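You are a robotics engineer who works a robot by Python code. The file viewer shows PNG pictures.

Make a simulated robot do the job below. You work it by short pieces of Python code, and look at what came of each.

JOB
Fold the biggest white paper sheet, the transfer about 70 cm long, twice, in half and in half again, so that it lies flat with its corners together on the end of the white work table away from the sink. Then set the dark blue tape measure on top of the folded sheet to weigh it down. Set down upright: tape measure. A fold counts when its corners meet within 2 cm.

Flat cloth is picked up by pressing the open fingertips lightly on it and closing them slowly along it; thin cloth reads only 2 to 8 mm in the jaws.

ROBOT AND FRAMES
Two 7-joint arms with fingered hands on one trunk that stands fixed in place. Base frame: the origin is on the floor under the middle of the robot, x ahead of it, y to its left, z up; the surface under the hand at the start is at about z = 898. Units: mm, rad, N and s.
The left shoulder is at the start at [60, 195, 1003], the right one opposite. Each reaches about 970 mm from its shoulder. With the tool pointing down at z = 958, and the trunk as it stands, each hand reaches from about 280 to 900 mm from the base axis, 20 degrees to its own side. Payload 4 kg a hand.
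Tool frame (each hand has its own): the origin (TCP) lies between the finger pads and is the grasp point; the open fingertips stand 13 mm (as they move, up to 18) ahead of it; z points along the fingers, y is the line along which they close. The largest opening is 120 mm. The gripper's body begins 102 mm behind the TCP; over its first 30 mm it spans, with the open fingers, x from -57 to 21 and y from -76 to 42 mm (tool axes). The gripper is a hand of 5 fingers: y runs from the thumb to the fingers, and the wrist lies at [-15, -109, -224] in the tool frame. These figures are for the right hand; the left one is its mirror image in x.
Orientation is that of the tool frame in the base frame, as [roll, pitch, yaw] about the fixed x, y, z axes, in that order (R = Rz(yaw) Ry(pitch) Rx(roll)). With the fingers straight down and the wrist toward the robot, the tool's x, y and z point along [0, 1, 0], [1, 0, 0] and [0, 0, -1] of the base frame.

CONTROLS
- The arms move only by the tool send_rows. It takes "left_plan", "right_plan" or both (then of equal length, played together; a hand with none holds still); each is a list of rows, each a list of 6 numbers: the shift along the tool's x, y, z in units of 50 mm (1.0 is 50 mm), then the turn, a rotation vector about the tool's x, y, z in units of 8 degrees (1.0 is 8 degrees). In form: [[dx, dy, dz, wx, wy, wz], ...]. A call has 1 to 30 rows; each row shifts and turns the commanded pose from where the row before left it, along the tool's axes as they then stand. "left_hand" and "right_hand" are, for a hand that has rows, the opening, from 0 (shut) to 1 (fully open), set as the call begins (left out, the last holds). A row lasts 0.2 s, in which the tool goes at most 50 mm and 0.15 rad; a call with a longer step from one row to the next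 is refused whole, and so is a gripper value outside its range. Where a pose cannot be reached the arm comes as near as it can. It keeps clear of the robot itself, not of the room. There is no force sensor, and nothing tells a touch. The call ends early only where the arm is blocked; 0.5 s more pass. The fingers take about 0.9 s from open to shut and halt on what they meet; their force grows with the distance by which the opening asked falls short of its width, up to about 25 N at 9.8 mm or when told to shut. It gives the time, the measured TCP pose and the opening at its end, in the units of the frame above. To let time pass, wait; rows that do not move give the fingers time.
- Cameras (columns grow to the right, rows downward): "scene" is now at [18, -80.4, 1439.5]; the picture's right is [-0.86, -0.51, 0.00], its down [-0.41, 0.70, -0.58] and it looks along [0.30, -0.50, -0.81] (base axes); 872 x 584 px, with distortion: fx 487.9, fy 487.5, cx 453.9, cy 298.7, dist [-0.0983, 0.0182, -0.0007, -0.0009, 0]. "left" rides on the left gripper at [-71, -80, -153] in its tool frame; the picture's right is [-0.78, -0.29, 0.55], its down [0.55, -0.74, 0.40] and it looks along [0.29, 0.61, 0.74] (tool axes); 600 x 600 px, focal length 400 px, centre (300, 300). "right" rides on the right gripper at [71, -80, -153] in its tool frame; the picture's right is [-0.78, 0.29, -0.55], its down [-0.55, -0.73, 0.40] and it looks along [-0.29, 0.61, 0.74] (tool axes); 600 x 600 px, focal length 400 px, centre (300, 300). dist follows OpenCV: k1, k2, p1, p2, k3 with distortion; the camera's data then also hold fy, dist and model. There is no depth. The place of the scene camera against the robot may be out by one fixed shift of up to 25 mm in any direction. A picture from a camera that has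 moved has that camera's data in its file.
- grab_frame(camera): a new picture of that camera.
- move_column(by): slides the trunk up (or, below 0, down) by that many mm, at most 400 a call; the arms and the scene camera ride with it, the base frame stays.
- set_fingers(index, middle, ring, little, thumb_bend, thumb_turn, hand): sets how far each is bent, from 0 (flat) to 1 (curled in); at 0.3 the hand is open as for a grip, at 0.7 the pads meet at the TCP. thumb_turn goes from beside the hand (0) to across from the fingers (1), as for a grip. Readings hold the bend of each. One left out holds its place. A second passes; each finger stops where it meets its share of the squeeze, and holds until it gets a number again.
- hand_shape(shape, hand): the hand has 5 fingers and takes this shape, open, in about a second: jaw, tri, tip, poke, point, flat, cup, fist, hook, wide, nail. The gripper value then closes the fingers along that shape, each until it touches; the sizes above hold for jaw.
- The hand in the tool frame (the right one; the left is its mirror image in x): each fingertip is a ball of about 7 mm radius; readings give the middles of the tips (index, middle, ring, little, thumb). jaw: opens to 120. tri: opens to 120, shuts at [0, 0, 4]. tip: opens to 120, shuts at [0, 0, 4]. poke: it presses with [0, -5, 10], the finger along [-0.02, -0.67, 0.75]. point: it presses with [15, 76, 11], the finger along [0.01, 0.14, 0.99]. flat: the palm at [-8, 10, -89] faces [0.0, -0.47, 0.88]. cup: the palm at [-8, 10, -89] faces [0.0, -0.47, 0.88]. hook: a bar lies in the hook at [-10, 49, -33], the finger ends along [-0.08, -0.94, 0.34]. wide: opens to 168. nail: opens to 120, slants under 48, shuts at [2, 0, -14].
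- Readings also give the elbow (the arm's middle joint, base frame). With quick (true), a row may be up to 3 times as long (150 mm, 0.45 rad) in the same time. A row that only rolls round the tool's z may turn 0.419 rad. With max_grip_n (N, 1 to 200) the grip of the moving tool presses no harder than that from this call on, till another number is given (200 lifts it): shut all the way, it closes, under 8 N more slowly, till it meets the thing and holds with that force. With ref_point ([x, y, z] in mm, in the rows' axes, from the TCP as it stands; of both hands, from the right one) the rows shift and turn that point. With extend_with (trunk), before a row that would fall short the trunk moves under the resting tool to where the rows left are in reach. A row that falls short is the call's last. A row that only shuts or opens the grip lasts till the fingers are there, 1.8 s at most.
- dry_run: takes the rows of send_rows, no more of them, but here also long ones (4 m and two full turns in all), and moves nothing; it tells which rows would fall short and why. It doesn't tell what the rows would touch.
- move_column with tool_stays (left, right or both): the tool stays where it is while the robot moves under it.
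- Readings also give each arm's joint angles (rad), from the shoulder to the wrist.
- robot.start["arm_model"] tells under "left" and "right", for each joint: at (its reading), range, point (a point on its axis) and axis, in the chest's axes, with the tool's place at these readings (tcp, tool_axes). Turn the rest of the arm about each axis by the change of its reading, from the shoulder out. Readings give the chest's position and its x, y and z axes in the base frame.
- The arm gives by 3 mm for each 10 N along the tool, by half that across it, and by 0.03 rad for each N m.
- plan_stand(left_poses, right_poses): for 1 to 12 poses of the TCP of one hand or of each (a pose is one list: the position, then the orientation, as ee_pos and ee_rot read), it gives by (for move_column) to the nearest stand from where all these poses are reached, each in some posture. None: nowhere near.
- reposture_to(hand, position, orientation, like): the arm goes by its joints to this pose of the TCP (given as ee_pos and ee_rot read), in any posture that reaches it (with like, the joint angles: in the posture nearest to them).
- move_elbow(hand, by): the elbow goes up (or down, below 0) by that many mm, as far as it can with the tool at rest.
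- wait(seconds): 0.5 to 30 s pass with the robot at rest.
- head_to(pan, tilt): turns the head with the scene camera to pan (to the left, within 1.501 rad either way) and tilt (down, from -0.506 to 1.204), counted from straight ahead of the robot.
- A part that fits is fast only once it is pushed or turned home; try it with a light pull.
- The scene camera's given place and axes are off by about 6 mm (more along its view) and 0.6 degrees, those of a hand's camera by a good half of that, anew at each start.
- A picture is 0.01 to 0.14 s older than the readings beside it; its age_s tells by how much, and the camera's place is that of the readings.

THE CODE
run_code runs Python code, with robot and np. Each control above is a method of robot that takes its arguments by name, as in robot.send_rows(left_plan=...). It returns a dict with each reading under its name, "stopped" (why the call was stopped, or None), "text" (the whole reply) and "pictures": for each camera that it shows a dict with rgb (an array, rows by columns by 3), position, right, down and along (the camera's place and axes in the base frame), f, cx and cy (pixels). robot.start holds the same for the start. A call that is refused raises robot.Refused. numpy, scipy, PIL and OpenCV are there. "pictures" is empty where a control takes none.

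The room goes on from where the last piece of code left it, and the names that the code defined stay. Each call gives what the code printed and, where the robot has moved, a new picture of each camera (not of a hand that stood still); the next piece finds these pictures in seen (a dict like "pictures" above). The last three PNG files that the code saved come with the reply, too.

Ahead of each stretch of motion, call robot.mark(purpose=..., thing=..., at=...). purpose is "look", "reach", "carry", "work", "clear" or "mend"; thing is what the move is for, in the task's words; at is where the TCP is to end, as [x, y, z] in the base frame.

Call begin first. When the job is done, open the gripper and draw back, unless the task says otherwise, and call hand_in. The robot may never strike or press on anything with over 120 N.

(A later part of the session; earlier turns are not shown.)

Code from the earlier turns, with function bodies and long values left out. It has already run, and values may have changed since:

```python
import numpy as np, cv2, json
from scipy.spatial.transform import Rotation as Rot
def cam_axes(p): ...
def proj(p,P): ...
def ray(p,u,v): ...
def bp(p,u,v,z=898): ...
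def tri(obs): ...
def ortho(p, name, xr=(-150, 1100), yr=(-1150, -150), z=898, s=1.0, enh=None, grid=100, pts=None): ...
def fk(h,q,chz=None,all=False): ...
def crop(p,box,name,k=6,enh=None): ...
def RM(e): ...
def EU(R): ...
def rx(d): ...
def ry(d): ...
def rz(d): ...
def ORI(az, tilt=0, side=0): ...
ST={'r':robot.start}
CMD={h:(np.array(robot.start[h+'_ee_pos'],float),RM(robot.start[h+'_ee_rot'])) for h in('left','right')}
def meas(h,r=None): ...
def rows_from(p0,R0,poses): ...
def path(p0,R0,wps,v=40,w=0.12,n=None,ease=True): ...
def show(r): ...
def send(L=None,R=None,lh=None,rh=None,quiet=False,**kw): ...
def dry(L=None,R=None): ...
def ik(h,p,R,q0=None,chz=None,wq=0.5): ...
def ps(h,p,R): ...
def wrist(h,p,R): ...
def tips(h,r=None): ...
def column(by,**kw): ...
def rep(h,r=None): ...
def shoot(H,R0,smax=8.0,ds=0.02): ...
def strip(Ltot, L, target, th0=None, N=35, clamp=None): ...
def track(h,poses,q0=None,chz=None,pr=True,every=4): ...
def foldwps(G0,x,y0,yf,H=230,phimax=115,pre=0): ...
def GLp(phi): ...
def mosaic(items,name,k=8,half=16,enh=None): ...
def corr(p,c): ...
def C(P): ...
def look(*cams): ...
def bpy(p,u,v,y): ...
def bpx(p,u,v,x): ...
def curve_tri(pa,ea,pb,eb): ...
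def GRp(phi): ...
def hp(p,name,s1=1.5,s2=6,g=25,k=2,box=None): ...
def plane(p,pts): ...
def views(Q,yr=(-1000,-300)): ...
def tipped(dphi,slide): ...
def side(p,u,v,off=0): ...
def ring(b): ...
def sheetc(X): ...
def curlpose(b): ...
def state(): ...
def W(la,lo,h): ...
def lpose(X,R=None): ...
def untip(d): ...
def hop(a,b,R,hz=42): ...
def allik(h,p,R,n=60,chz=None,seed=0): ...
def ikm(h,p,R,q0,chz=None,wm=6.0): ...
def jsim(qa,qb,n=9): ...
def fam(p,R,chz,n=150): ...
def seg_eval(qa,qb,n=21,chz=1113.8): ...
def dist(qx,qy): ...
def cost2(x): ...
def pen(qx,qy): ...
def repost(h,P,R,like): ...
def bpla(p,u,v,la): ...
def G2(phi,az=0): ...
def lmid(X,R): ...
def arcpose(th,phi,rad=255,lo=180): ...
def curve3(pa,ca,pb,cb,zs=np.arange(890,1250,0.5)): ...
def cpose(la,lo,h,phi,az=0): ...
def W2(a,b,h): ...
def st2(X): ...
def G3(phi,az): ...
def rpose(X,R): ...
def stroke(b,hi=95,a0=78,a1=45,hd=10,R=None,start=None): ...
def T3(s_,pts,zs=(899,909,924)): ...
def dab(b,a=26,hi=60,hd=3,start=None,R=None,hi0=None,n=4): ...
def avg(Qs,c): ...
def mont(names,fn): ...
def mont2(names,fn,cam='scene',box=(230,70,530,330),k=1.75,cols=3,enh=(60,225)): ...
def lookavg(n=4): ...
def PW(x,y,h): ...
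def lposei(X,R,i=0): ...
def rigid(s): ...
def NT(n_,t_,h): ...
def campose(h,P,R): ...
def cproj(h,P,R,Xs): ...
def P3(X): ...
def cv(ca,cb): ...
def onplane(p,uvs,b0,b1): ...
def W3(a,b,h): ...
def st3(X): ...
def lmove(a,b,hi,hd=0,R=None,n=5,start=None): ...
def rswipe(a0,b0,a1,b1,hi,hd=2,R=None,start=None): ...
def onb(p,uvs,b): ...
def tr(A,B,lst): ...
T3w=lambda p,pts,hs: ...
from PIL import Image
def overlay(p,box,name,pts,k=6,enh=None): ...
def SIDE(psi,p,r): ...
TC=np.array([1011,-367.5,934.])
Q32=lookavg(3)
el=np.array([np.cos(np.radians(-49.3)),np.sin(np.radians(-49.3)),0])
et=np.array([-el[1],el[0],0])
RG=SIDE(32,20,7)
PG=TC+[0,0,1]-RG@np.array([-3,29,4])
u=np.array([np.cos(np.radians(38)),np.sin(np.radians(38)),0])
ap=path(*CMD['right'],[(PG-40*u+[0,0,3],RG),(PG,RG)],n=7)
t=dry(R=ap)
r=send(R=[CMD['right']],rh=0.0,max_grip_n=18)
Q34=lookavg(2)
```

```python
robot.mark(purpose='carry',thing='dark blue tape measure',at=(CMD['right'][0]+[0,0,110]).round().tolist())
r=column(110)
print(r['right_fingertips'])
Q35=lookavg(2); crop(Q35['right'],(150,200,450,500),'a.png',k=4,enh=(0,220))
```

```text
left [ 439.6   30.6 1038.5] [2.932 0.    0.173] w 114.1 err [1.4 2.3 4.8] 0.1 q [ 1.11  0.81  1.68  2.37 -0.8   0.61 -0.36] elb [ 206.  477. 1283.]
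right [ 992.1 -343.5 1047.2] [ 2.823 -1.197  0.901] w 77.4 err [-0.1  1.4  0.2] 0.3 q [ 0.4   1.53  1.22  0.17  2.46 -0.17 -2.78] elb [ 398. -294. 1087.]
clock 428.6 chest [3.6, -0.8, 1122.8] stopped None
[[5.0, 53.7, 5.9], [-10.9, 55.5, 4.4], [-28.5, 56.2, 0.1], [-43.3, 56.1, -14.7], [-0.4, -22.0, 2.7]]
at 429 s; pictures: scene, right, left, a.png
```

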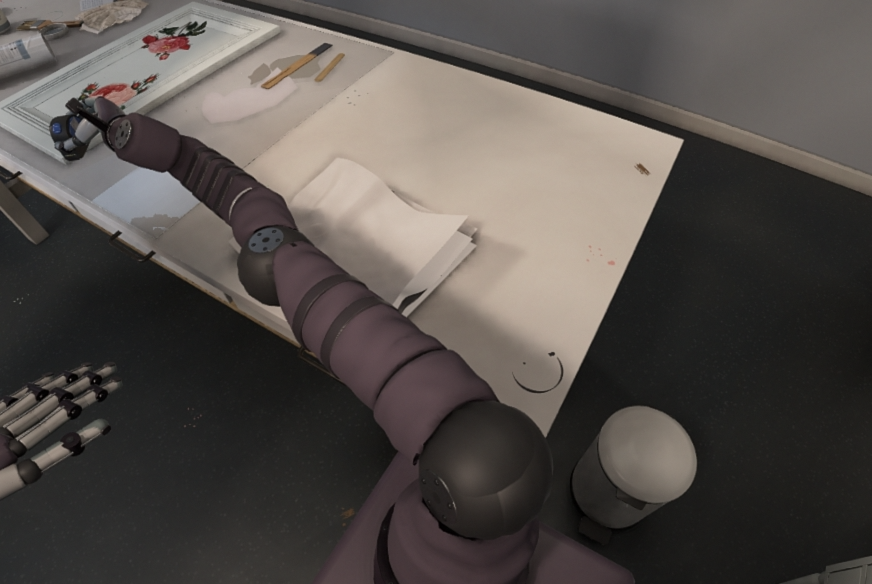

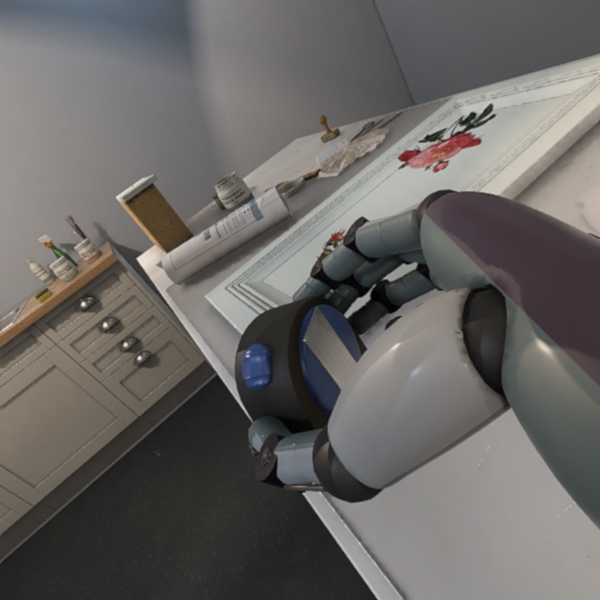

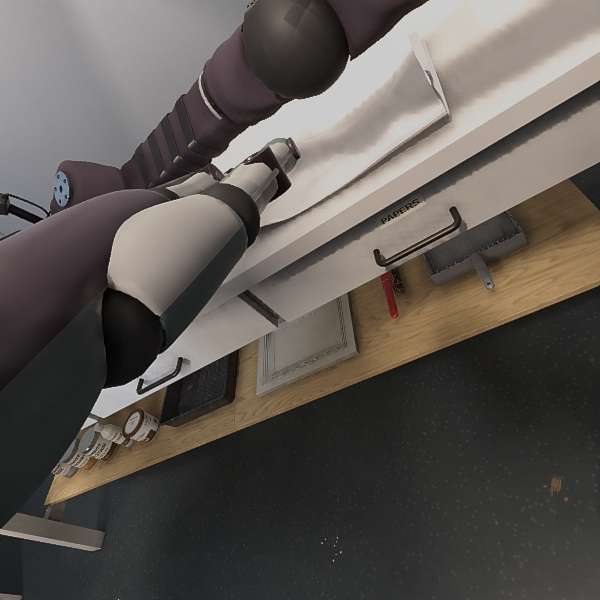

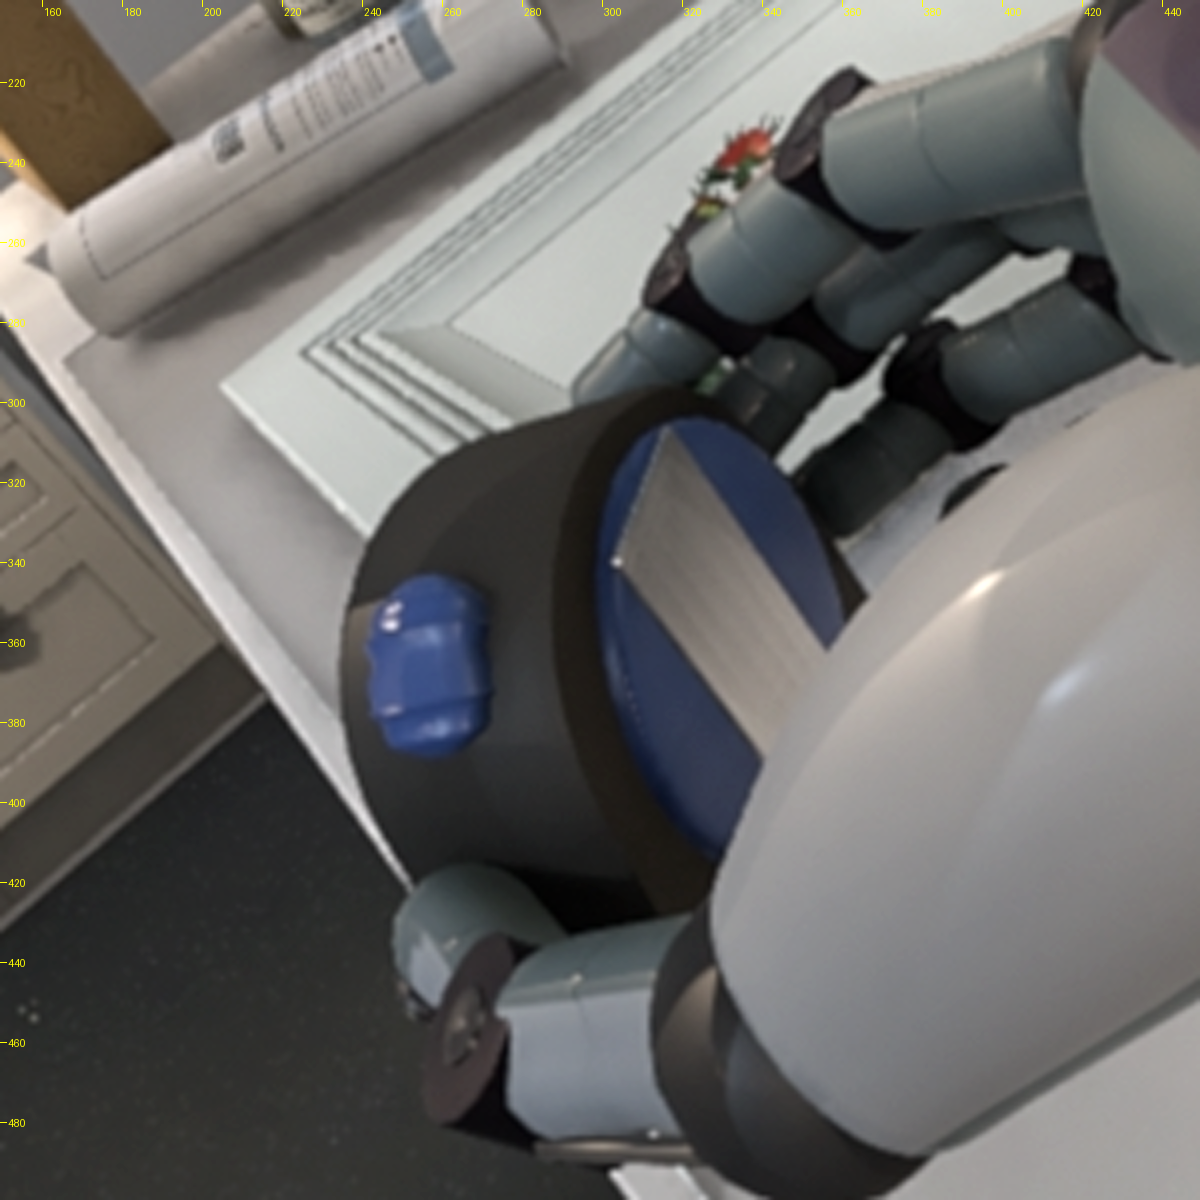

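```python
Pg=np.array([991.5,-344.2,939.9]); Rg=Rot.from_euler('xyz',[2.813,-1.198,0.912]).as_matrix()
tb=Rg.T@(np.array([1002.5,-357.6,900-1.3])-Pg); tup=Rg.T@np.array([0,0,1.]); tel=Rg.T@el; print(tb,tup,tel)
RG2=SIDE(-12,20,7)
def tpose(X,R): return (np.array(X,float)-R@tb,R)
PARK=np.array([235,-690,898.])
c1=path(*CMD['right'],[(np.array([960,-368,1062]),RG),(np.array([905,-405,1080]),RG)],n=4)
c2=path(*c1[-1],[(np.array([600,-590,1075]),SIDE(12,20,7)),tpose(PARK+[20,5,110],RG2),tpose(PARK+[0,0,40],RG2)],v=44)
o=track('right',c1+c2,every=2)
print(dry(R=c1+c2))
```

```text
[-39.77668141  12.31491053  16.25295649] [ 0.93131251  0.11753827 -0.34473435] [-0.07294881  0.98751411  0.13962218]
   0 [ 977. -356. 1055.] e 0 [ 0.52  1.42  1.02  0.4   2.38 -0.1  -2.47] elb [ 379. -345. 1104.] wr [ 734. -383. 1105.]
   2 [ 919. -396. 1076.] e 0 [ 0.72  1.11  0.74  0.87  2.45  0.06 -2.21] elb [ 323. -424. 1179.] wr [ 676. -423. 1126.]
   4 [ 888. -419. 1080.] e 0 [ 0.79  1.    0.69  1.03  2.49  0.13 -2.17] elb [ 296. -444. 1207.] wr [ 645. -441. 1130.]
   6 [ 824. -469. 1080.] e 0 [ 0.93  0.82  0.61  1.3   2.56  0.28 -2.13] elb [ 244. -466. 1255.] wr [ 580. -471. 1130.]
   8 [ 758. -513. 1079.] e 0 [ 1.08  0.69  0.61  1.5   2.57  0.39 -2.09] elb [ 195. -476. 1289.] wr [ 514. -497. 1129.]
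   10 [ 690. -552. 1077.] e 0 [ 1.24  0.57  0.62  1.67  2.54  0.48 -2.02] elb [ 150. -475. 1320.] wr [ 448. -517. 1127.]
   12 [ 620. -583. 1076.] e 0 [ 1.4   0.45  0.62  1.82  2.5   0.57 -1.92] elb [ 112. -462. 1350.] wr [ 382. -530. 1126.]
   14 [ 543. -607. 1074.] e 0 [ 1.56  0.32  0.61  1.97  2.45  0.68 -1.81] elb [  83. -436. 1381.] wr [ 311. -533. 1124.]
   16 [ 454. -628. 1071.] e 0 [ 1.72  0.18  0.54  2.1   2.35  0.81 -1.66] elb [  65. -403. 1409.] wr [ 229. -533. 1121.]
   18 [ 365. -646. 1066.] e 0 [ 1.85  0.1   0.45  2.19  2.25  0.94 -1.55] elb [  56. -380. 1425.] wr [ 150. -531. 1116.]
   20 [ 292. -660. 1058.] e 0 [ 1.95  0.08  0.36  2.23  2.19  1.04 -1.5 ] elb [  48. -374. 1428.] wr [  89. -525. 1108.]
   22 [ 250. -669. 1042.] e 0 [ 2.    0.12  0.31  2.25  2.2   1.1  -1.53] elb [  37. -385. 1421.] wr [  58. -520. 1092.]
   24 [ 236. -673.  979.] e 0 [ 1.99  0.35  0.28  2.2   2.2   1.18 -1.69] elb [   7. -439. 1373.] wr [  43. -523. 1029.]
every row is in reach
right fingertips at the last pose, as now bent (base frame): [[234.0, -727.0, 991.0], [227.0, -730.0, 977.0], [216.0, -731.0, 963.0], [197.0, -728.0, 954.0], [241.0, -653.0, 979.0]]
at 429 s; pictures: scene
```

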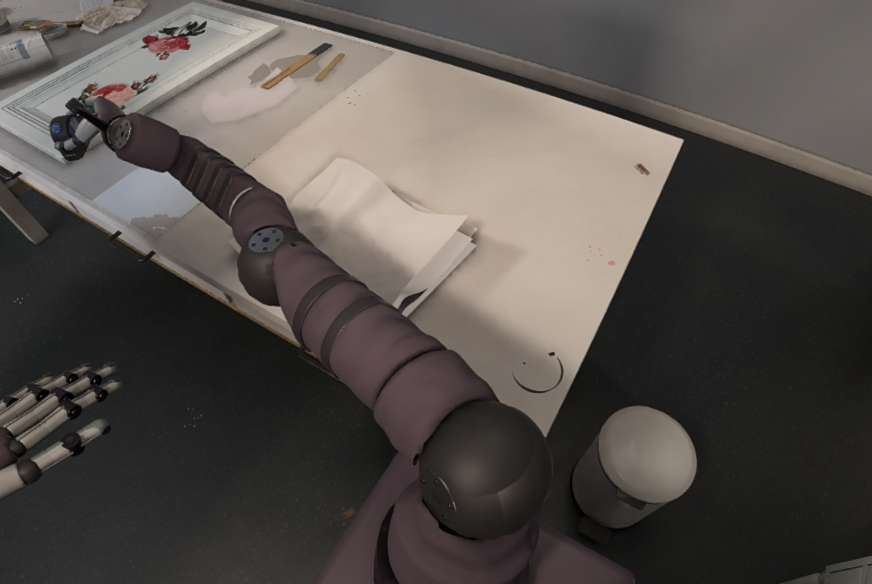

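```python
robot.mark(purpose='carry',thing='dark blue tape measure',at=tpose(PARK,RG2)[0].round().tolist())
r=send(R=c1,quiet=True); print(r['right_elbow'])
if r['right_elbow'][2]>1100 and not r['stopped']:
    c3=path(*c2[-1],[tpose(PARK+[0,0,12],RG2),tpose(PARK+[0,0,3],RG2)],n=3)
    r=send(R=c2+c3)
    Q36=lookavg(3); crop(Q36['right'],(150,200,450,500),'a.png',k=4,enh=(0,220))
    p,R=meas('right'); print(p+R@tb,R@tup,R@tel,tips('right').round())
```

```text
[309.0, -430.2, 1206.7]
left [ 438.6   30.4 1039.1] [ 2.932e+00 -1.000e-03  1.740e-01] w 114.1 err [0.4 2.1 5.4] 0.1 q [ 1.1   0.81  1.67  2.37 -0.8   0.61 -0.36] elb [ 207.  473. 1282.]
right [ 236.1 -673.7  947. ] [ 2.812 -1.2    0.146] w 0.5 err [-0.2 -0.9  4.8] 0.3 q [ 1.6   0.42 -0.15  2.18  2.26  1.32 -1.65] elb [  51. -466. 1350.]
clock 437.4 chest [1.0, -0.2, 1122.6] stopped None
[ 234.80552583 -690.98466026  905.79848478] [-2.03154015e-03  6.94072295e-05  9.99997934e-01] [-5.65524372e-02 -9.98399629e-01 -4.55924886e-05] [[ 242. -678.  951.]
 [ 236. -677.  936.]
 [ 225. -680.  922.]
 [ 204. -679.  913.]
 [ 238. -673.  945.]]
at 438 s; pictures: scene, right, a.png
```

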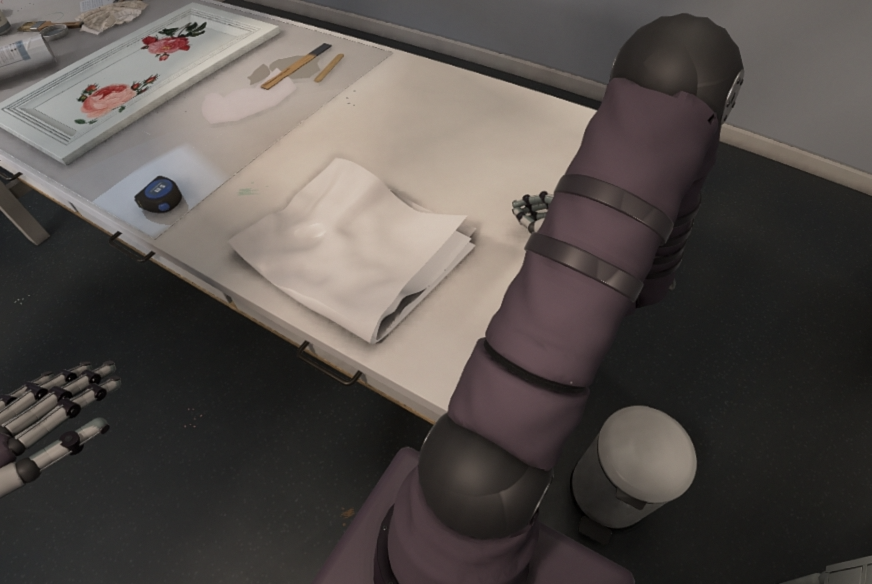

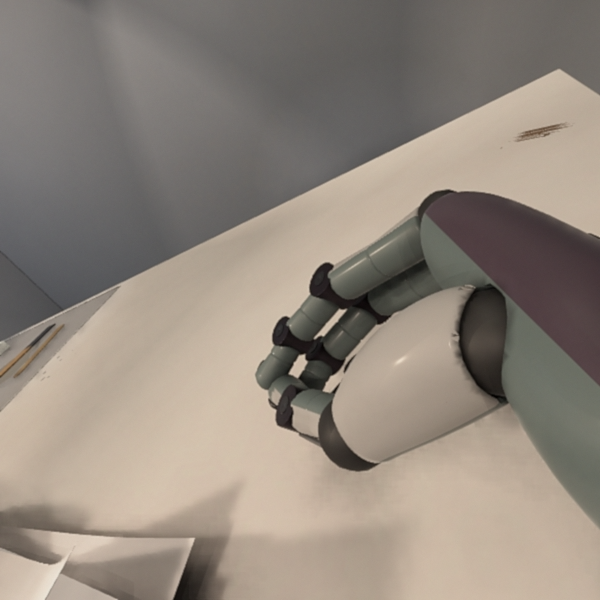

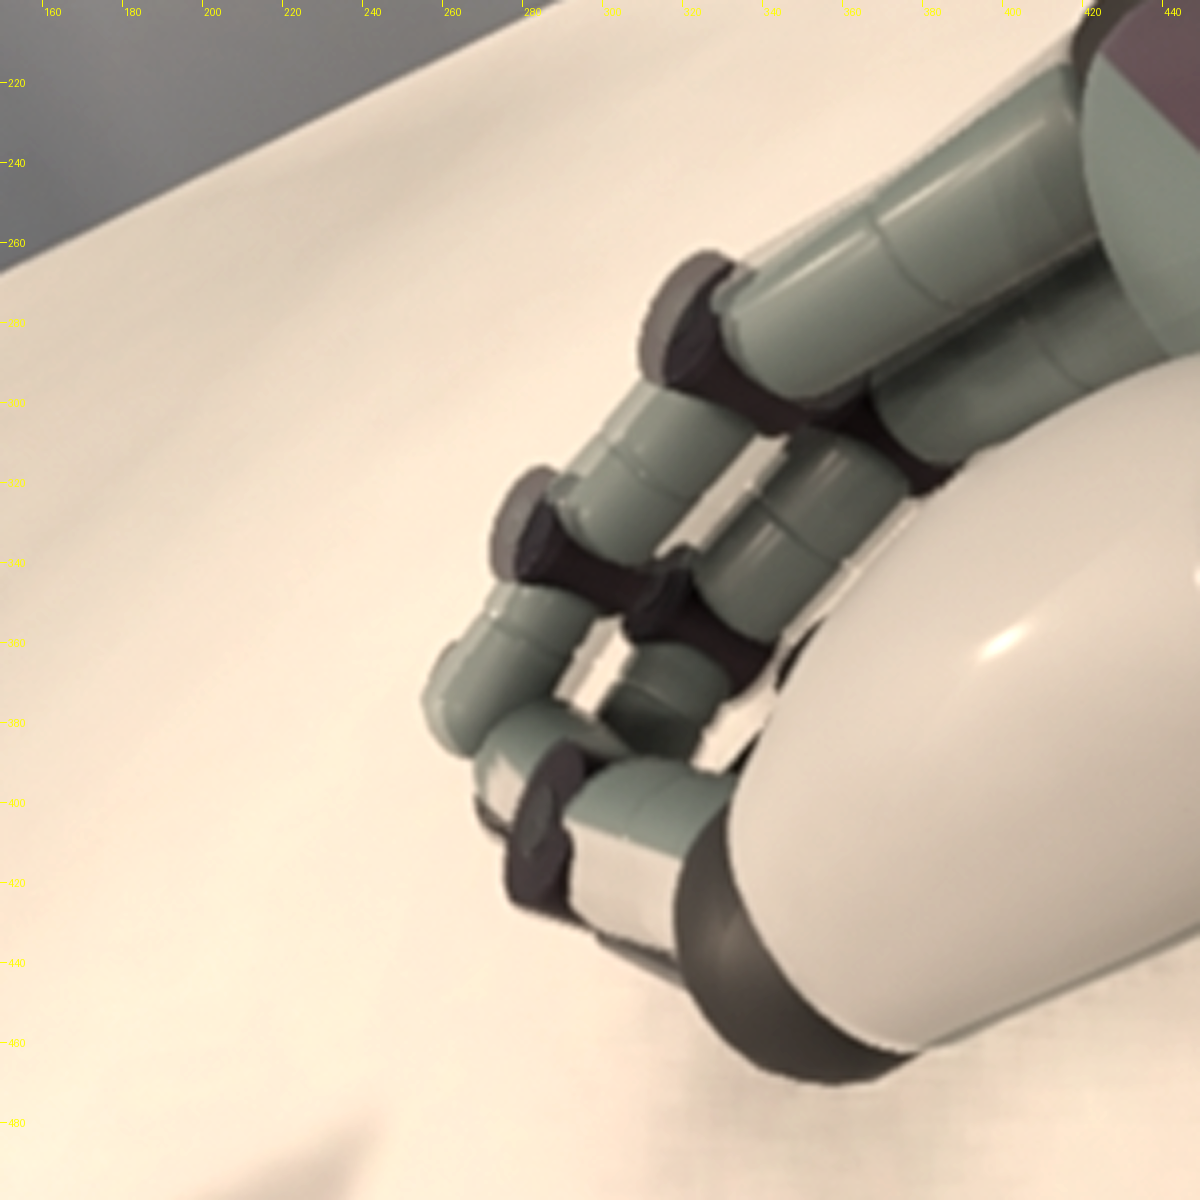

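```python
S=Q36['scene']
crop(S,(125,165,195,225),'a.png',k=16,enh=(0,190))
Image.fromarray(np.asarray(S['rgb']).astype(np.uint8)).crop((0,0,420,300)).resize((1260,900),Image.BICUBIC).save('b.png')
for nm,uv,z in [('disc',(158,188),934),('btn',(165,206),917)]:
    print(nm,bp(S,*uv,z).round())
print(r['text'][:1500])
```

```text
disc [ 869. -397.  934.]
btn [ 837. -378.  917.]
clock: 437.4
left_ee_pos: [438.6, 30.4, 1039.1]
left_ee_rot: [2.932, -0.001, 0.174]
left_width: 114.1
left_shape: flat
left_bend: [0.0, 0.0, 0.0, 0.0, 0.34, 0.0]
left_fingertips: [[-12.3, 117.0, -25.8], [11.0, 128.4, -20.6], [34.7, 118.5, -24.7], [55.8, 93.9, -39.6], [-46.3, 75.7, -52.7]]
left_joint angles: [1.103, 0.812, 1.674, 2.365, -0.803, 0.611, -0.361]
left_elbow: [206.8, 473.1, 1281.5]
right_ee_pos: [236.1, -673.7, 947.0]
right_ee_rot: [2.812, -1.2, 0.146]
right_width: 0.5
right_shape: wide
right_bend: [0.7, 0.71, 0.71, 0.71, 0.72, 1.0]
right_fingertips: [[6.0, 4.2, 4.8], [-11.0, 2.0, 4.3], [-27.4, 4.8, -0.5], [-43.4, 6.3, -16.7], [-1.1, -1.5, 1.8]]
right_joint angles: [1.604, 0.422, -0.147, 2.176, 2.255, 1.325, -1.653]
right_elbow: [51.2, -465.9, 1350.0]
right joints allow a turn about the tool's z of: [0.873, -1.92]
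trunk travel left (down, up): [-545.0, 45.0]
chest position: [1.0, -0.2, 1122.6]
chest axes: [[1.0, 0.0, -0.0006], [0.0, 1.0, 0.0008], [0.0006, -0.0008, 1.0]]
head pan, tilt: [-1.037, 0.946]
at 438 s; pictures: a.png, b.png
```

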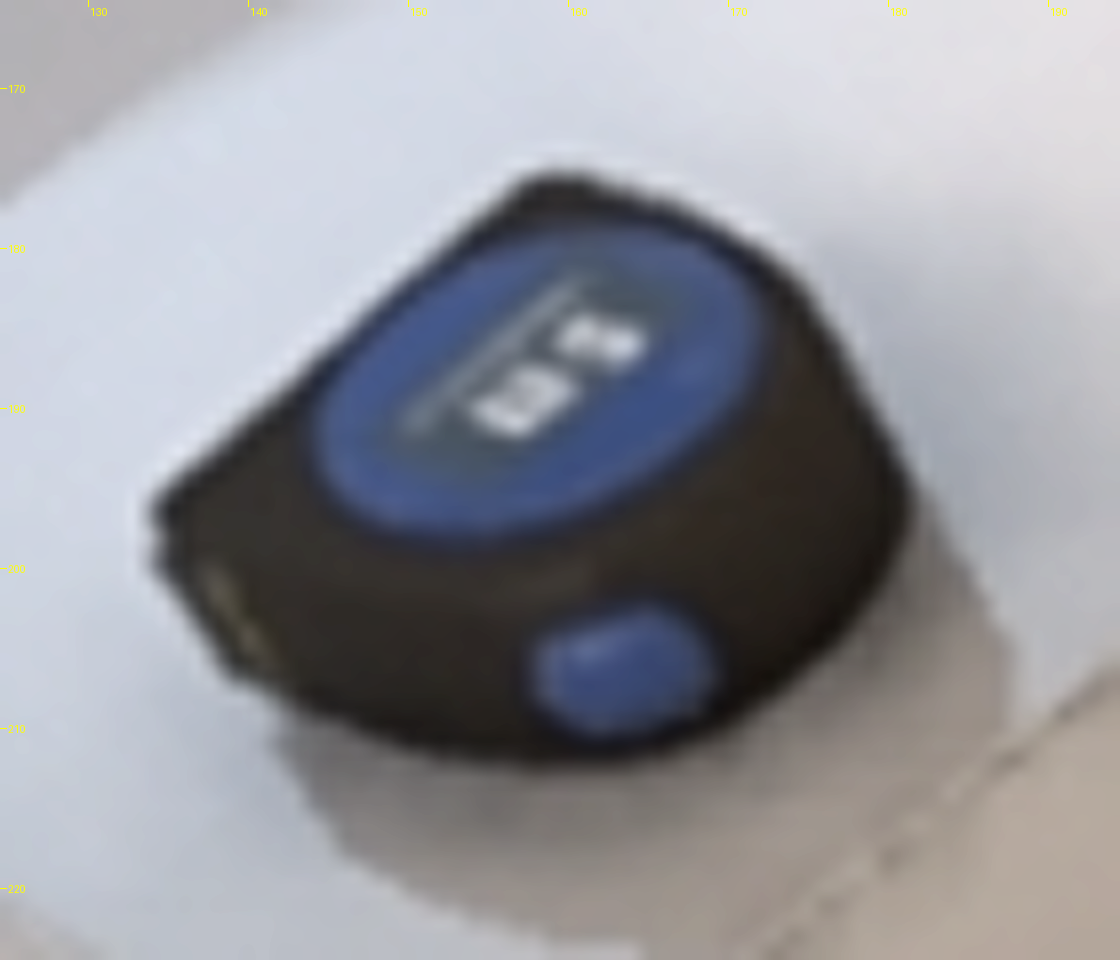

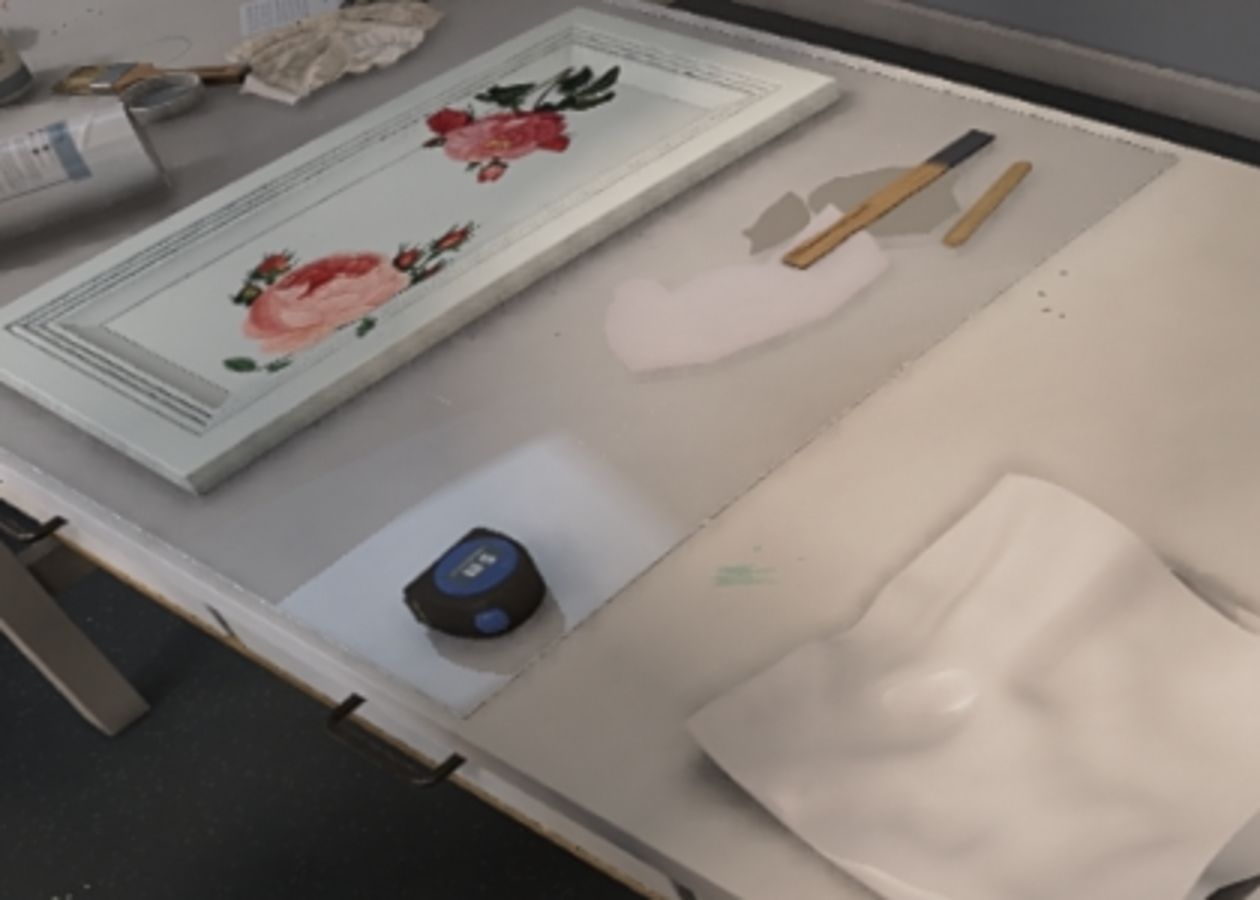

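```python
def onplane(p,uv,P0,n):
    d=ray(p,*uv); o=np.array(p['position']); return o+d*((P0-o)@n/(d@n))
R32=Q32['right']; P0=TC-14*et
print('outline near face')
for uv in [(224,461),(213,449),(200,428),(188,408),(181,385),(181,362),(186,343),(197,332),(213,328),(228,337),(243,354),(261,373),(250,405),(234,455)]:
    X=onplane(R32,uv,P0,et); print(uv,round((X-TC)@el,1),round(X[2]-900,1))
print('disc')
for uv in [(190,372),(197,345),(216,334),(238,350),(251,382),(243,410),(224,420),(203,405)]:
    X=onplane(R32,uv,TC-17*et,et); print(uv,round((X-TC)@el,1),round(X[2]-900,1))
for z in (932,936):
    A=bp(S,134.5,196.3,z);B=bp(S,158.5,175.3,z); D=np.array([bp(S,*uv,z+2) for uv in [(144,191),(172.5,184.5),(163,178.3),(154,198.8),(148,184.5),(168,192.5)]])
    print(z,A.round(1),B.round(1),np.linalg.norm(A-B).round(1),np.degrees(np.arctan2(*(B-A)[1::-1])).round(1),D[:,:2].round())
```

```text
outline near face
(224, 461) -37.5 7.9
(213, 449) -36.8 19.2
(200, 428) -32.9 33.9
(188, 408) -29.1 47.3
(181, 385) -21.8 58.5
(181, 362) -11.0 65.9
(186, 343) 1.1 69.4
(197, 332) 13.3 66.9
(213, 328) 26.1 58.3
(228, 337) 31.5 44.6
(243, 354) 32.2 26.9
(261, 373) 34.0 4.6
(250, 405) 6.0 3.9
(234, 455) -30.0 2.0
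disc
(190, 372) -13.7 59.3
(197, 345) 3.6 64.1
(216, 334) 21.6 56.0
(238, 350) 27.7 34.6
(251, 382) 17.5 13.2
(243, 410) -4.0 10.9
(224, 420) -19.8 22.4
(203, 405) -23.0 41.1
932 [ 894.9 -358.4  932. ] [ 902.3 -423.7  932. ] 65.8 -83.5 [[ 887. -377.]
 [ 851. -418.]
 [ 883. -421.]
 [ 851. -372.]
 [ 896. -394.]
 [ 840. -398.]]
936 [ 889.2 -356.5  936. ] [ 896.6 -421.4  936. ] 65.3 -83.5 [[ 882. -375.]
 [ 845. -416.]
 [ 878. -419.]
 [ 845. -370.]
 [ 890. -391.]
 [ 835. -396.]]
at 438 s; pictures: none, as the robot has not moved
```

```python
el2=np.array([np.cos(np.radians(-83.5)),np.sin(np.radians(-83.5)),0]); ut=np.array([el2[1],-el2[0],0]); print(ut)
Bm=np.array([900.5,-391,919.5])
RG3=SIDE(6.5,45,4); G3=Bm+19*ut; G3[2]=922.0
PP3=G3-RG3[:,2]*40+[0,0,45]
p0,R0=CMD['right']
a1=path(p0,R0,[(p0+[25,5,95],R0),(np.array([560,-560,1090]),SIDE(0,35,5)),(PP3+[-25,-8,25],RG3),(PP3,RG3)],v=46)
a2=path(*a1[-1],[(G3+[-6,0,25],RG3),(G3,RG3)],n=6)
# standing-up turn
ax=np.cross(ut,[0,0,1.]); Rup=Rot.from_rotvec(ax*np.pi/2).as_matrix()
def RUP(az): return rz(az+83.5)@Rup@RG3
print(RUP(-30).round(2))
s1=path(*a2[-1],[(G3+[-6,-6,30],RG3),(np.array([790,-470,975]),RUP(-30))],v=30,w=0.12)
s2=path(*s1[-1],[(np.array([690,-680,975]),RUP(-45)),(np.array([450,-760,965]),RUP(-62)),(np.array([250,-700,945]),RUP(-70))],v=42)
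print(len(a1),len(a2),len(s1),len(s2))
o=track('right',a1+a2+s1+s2,every=3)
print(dry(R=a1+a2))
```

```text
[-0.99357186 -0.11320321  0.        ]
[[ 0.29  0.89 -0.35]
 [ 0.65 -0.46 -0.61]
 [-0.71 -0.05 -0.71]]
20 6 17 18
   0 [ 239. -672.  969.] e 0 [ 1.6   0.35 -0.14  2.2   2.25  1.28 -1.62] elb [  50. -450. 1368.] wr [  47. -523. 1019.]
   3 [ 285. -661. 1051.] e 0 [ 1.52  0.06 -0.08  2.26  2.24  1.02 -1.52] elb [  59. -368. 1431.] wr [  90. -518. 1110.]
   6 [ 398. -624. 1078.] e 0 [ 1.36 -0.05  0.1   2.26  2.45  0.7  -1.67] elb [  67. -334. 1448.] wr [ 200. -496. 1159.]
   9 [ 531. -573. 1089.] e 0 [-0.5   0.13 -1.43  2.15  2.83  0.48 -1.89] elb [ 122. -321. 1448.] wr [ 333. -461. 1192.]
   12 [ 641. -516. 1083.] e 0 [-0.53  0.48 -1.34  1.93  2.83  0.28 -1.58] elb [ 225. -249. 1431.] wr [ 446. -414. 1202.]
   15 [ 746. -448. 1056.] e 0 [-0.47  0.74 -1.18  1.64  2.83  0.06 -1.38] elb [ 297. -204. 1386.] wr [ 556. -354. 1187.]
   18 [ 841. -400. 1010.] e 0 [-0.29  0.96 -0.97  1.25  2.83 -0.16 -1.32] elb [ 356. -205. 1317.] wr [ 656. -313. 1152.]
   21 [ 865. -394.  974.] e 0 [-0.23  1.06 -0.94  1.12  2.83 -0.19 -1.26] elb [ 377. -207. 1280.] wr [ 680. -307. 1116.]
   24 [ 880. -393.  929.] e 0 [-0.17  1.17 -0.94  1.01  2.83 -0.19 -1.2 ] elb [ 393. -209. 1241.] wr [ 695. -306. 1071.]
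   27 [ 873. -402.  954.] e 0 [-0.16  1.09 -0.88  1.03  2.79 -0.23 -1.3 ] elb [ 384. -222. 1262.] wr [ 692. -315. 1102.]
   30 [ 856. -418.  963.] e 0 [-0.07  1.04 -0.73  0.9   2.75 -0.45 -1.73] elb [ 379. -250. 1266.] wr [ 706. -326. 1140.]
   33 [ 838. -433.  969.] e 0 [-0.01  1.07 -0.67  0.73  2.74 -0.67 -2.11] elb [ 383. -262. 1250.] wr [ 726. -327. 1165.]
   36 [ 821. -447.  973.] e 0 [ 0.03  1.16 -0.68  0.5   2.75 -0.88 -2.46] elb [ 393. -266. 1217.] wr [ 746. -319. 1173.]
   39 [ 804. -460.  975.] e 1 [ 0.11  1.32 -0.79  0.16  2.83 -1.11 -2.81] elb [ 402. -277. 1157.] wr [ 760. -306. 1166.]
   42 [ 790. -470.  975.] e 5 [ 0.1   1.31 -0.53  0.21  2.45 -1.13 -2.97] elb [ 405. -263. 1160.] wr [ 761. -292. 1148.]
   45 [ 757. -584.  975.] e 13 [ 0.26  1.26 -0.39  0.21  2.31 -1.08 -2.97] elb [ 390. -317. 1158.] wr [ 736. -400. 1145.]
   48 [ 693. -677.  975.] e 12 [ 0.41  1.21 -0.3   0.21  2.24 -1.09 -2.97] elb [ 370. -362. 1159.] wr [ 700. -493. 1145.]
   51 [ 591. -731.  972.] e 0 [ 0.48  0.99 -0.28  0.57  2.15 -1.05 -2.82] elb [ 334. -394. 1223.] wr [ 640. -560. 1146.]
   54 [ 463. -760.  966.] e 0 [ 0.51  0.73 -0.35  1.04  2.05 -0.92 -2.57] elb [ 282. -406. 1300.] wr [ 535. -597. 1140.]
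   57 [ 346. -743.  956.] e 0 [ 0.49  0.53 -0.44  1.44  1.9  -0.83 -2.33] elb [ 234. -397. 1355.] wr [ 432. -588. 1130.]
   60 [ 250. -700.  945.] e 0 [ 0.45  0.37 -0.51  1.77  1.71 -0.8  -2.08] elb [ 193. -383. 1391.] wr [ 347. -550. 1119.]
every row is in reach
right fingertips at the last pose, as now bent (base frame): [[889.0, -395.0, 927.0], [876.0, -396.0, 915.0], [862.0, -401.0, 906.0], [840.0, -406.0, 906.0], [881.0, -391.0, 924.0]]
at 438 s; pictures: scene
```

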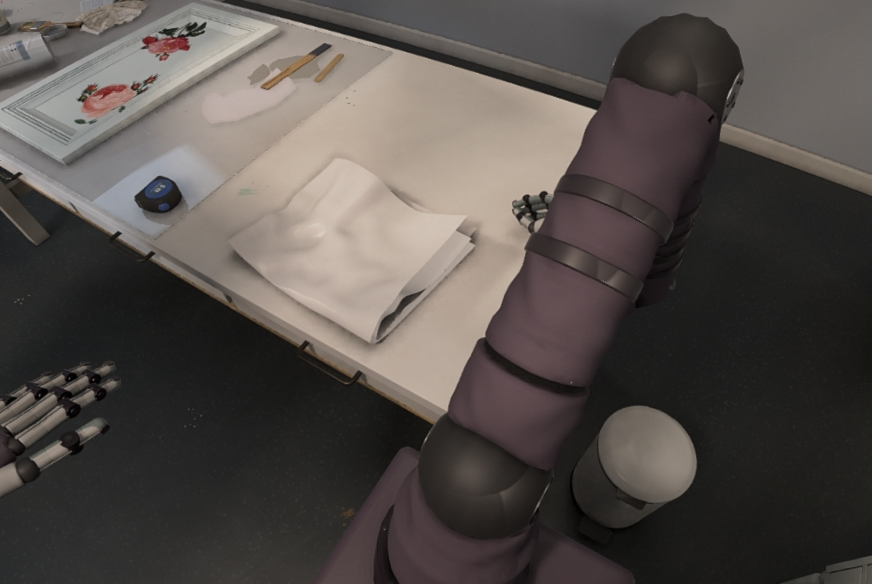

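```python
robot.mark(purpose='mend',thing='dark blue tape measure',at=G3.round().tolist())
r=send(R=a1,rh=0.70,max_grip_n=40)
Q37=lookavg(3); Rc=Q37['right']
pts=[('disc',[862.5,-394.5,938]),('bH',Bm+[0,0,12.5]-33*el2),('bO',Bm+[0,0,12.5]+33*el2),('G',G3)]
overlay(Rc,(120,180,440,500),'a.png',[(n,np.array(x,float)) for n,x in pts],k=4,enh=(0,220))
```

```text
left [ 439.1   32.  1039.6] [ 2.932e+00 -1.000e-03  1.740e-01] w 114.1 err [0.9 3.7 5.9] 0.1 q [ 1.11  0.81  1.68  2.37 -0.8   0.61 -0.36] elb [ 207.  475. 1281.]
right [ 851.8 -395.9  996. ] [ 3.069 -0.781  0.216] w 111.5 err [-1.7  0.5  0.7] 0.2 q [-0.14  0.92 -0.64  1.11  2.22 -0.33 -0.89] elb [ 359. -241. 1311.]
clock 444.4 chest [3.3, -0.4, 1122.6] stopped None
at 445 s; pictures: scene, right, a.png
```

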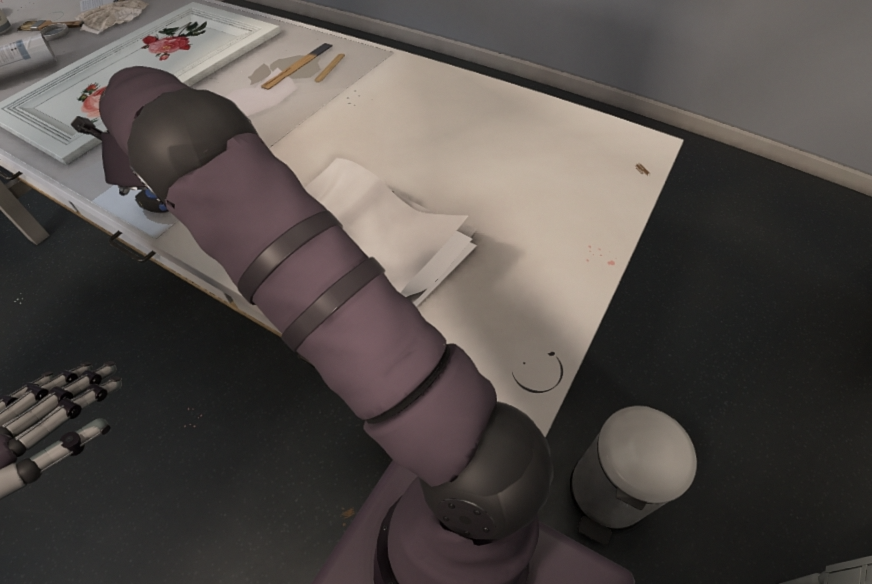

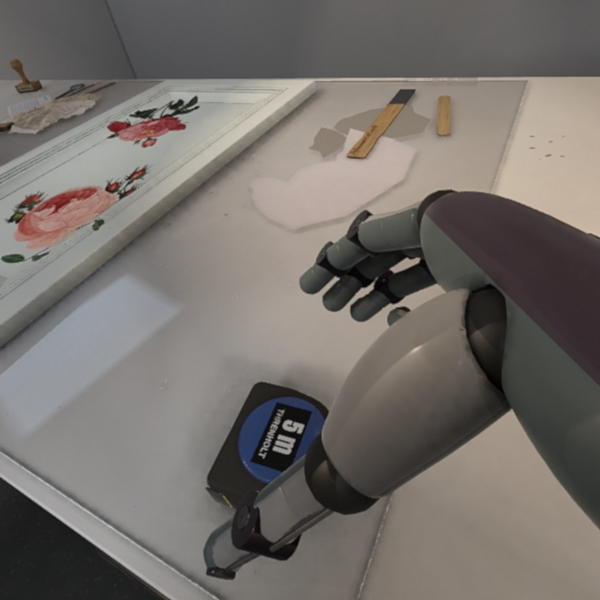

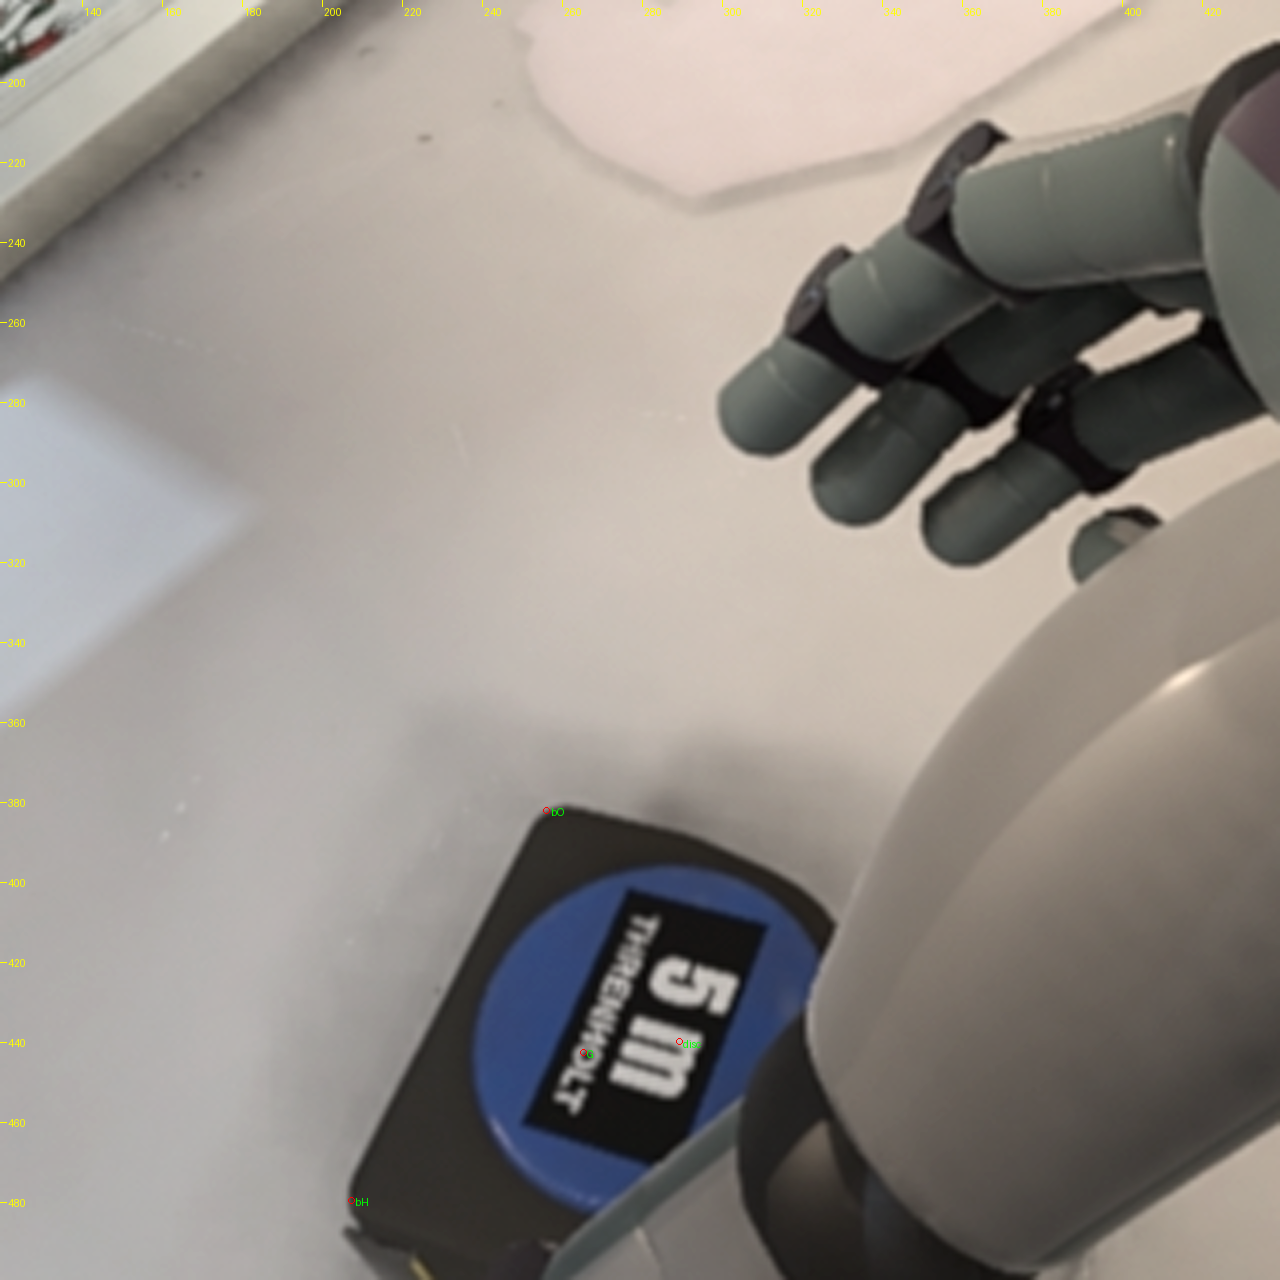

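```python
G3=Bm+18*ut+[1,0,0]; G3[2]=923.8
a2=path(*CMD['right'],[(G3+[-6,0,25],RG3),(G3,RG3)],n=6)
robot.mark(purpose='mend',thing='dark blue tape measure',at=G3.round().tolist())
r=send(R=a2,quiet=True)
print(tips('right').round())
r=send(R=[CMD['right']],rh=0.0,max_grip_n=40)
print([(round((t-Bm)@el2),round((t-Bm)@ut),round(t[2])) for t in tips('right')],r['right_bend'])
Pg,Rg=meas('right')
Q38=look(); crop(Q38['right'],(150,200,450,500),'a.png',k=4,enh=(0,220))
```

```text
[[ 901. -454.  930.]
 [ 889. -457.  918.]
 [ 874. -461.  912.]
 [ 853. -462.  911.]
 [ 873. -325.  922.]]
left [ 439.4   31.9 1039.5] [2.932 0.    0.173] w 114.1 err [1.2 3.6 5.8] 0.1 q [ 1.11  0.81  1.68  2.37 -0.8   0.61 -0.36] elb [ 207.  475. 1281.]
right [ 882.7 -391.   926.5] [ 3.069 -0.781  0.218] w 66.5 err [-0.9  2.   2.7] 0.3 q [-0.05  1.11 -0.61  0.92  2.23 -0.34 -0.84] elb [ 391. -242. 1245.]
clock 449.8 chest [3.5, -0.4, 1122.6] stopped None
[(40, 8, 929), (41, 21, 917), (38, 35, 909), (42, 56, 910), (-41, 16, 922)] [0.46, 0.47, 0.49, 0.5, 0.49, 1.0]
at 450 s; pictures: scene, right, a.png
```

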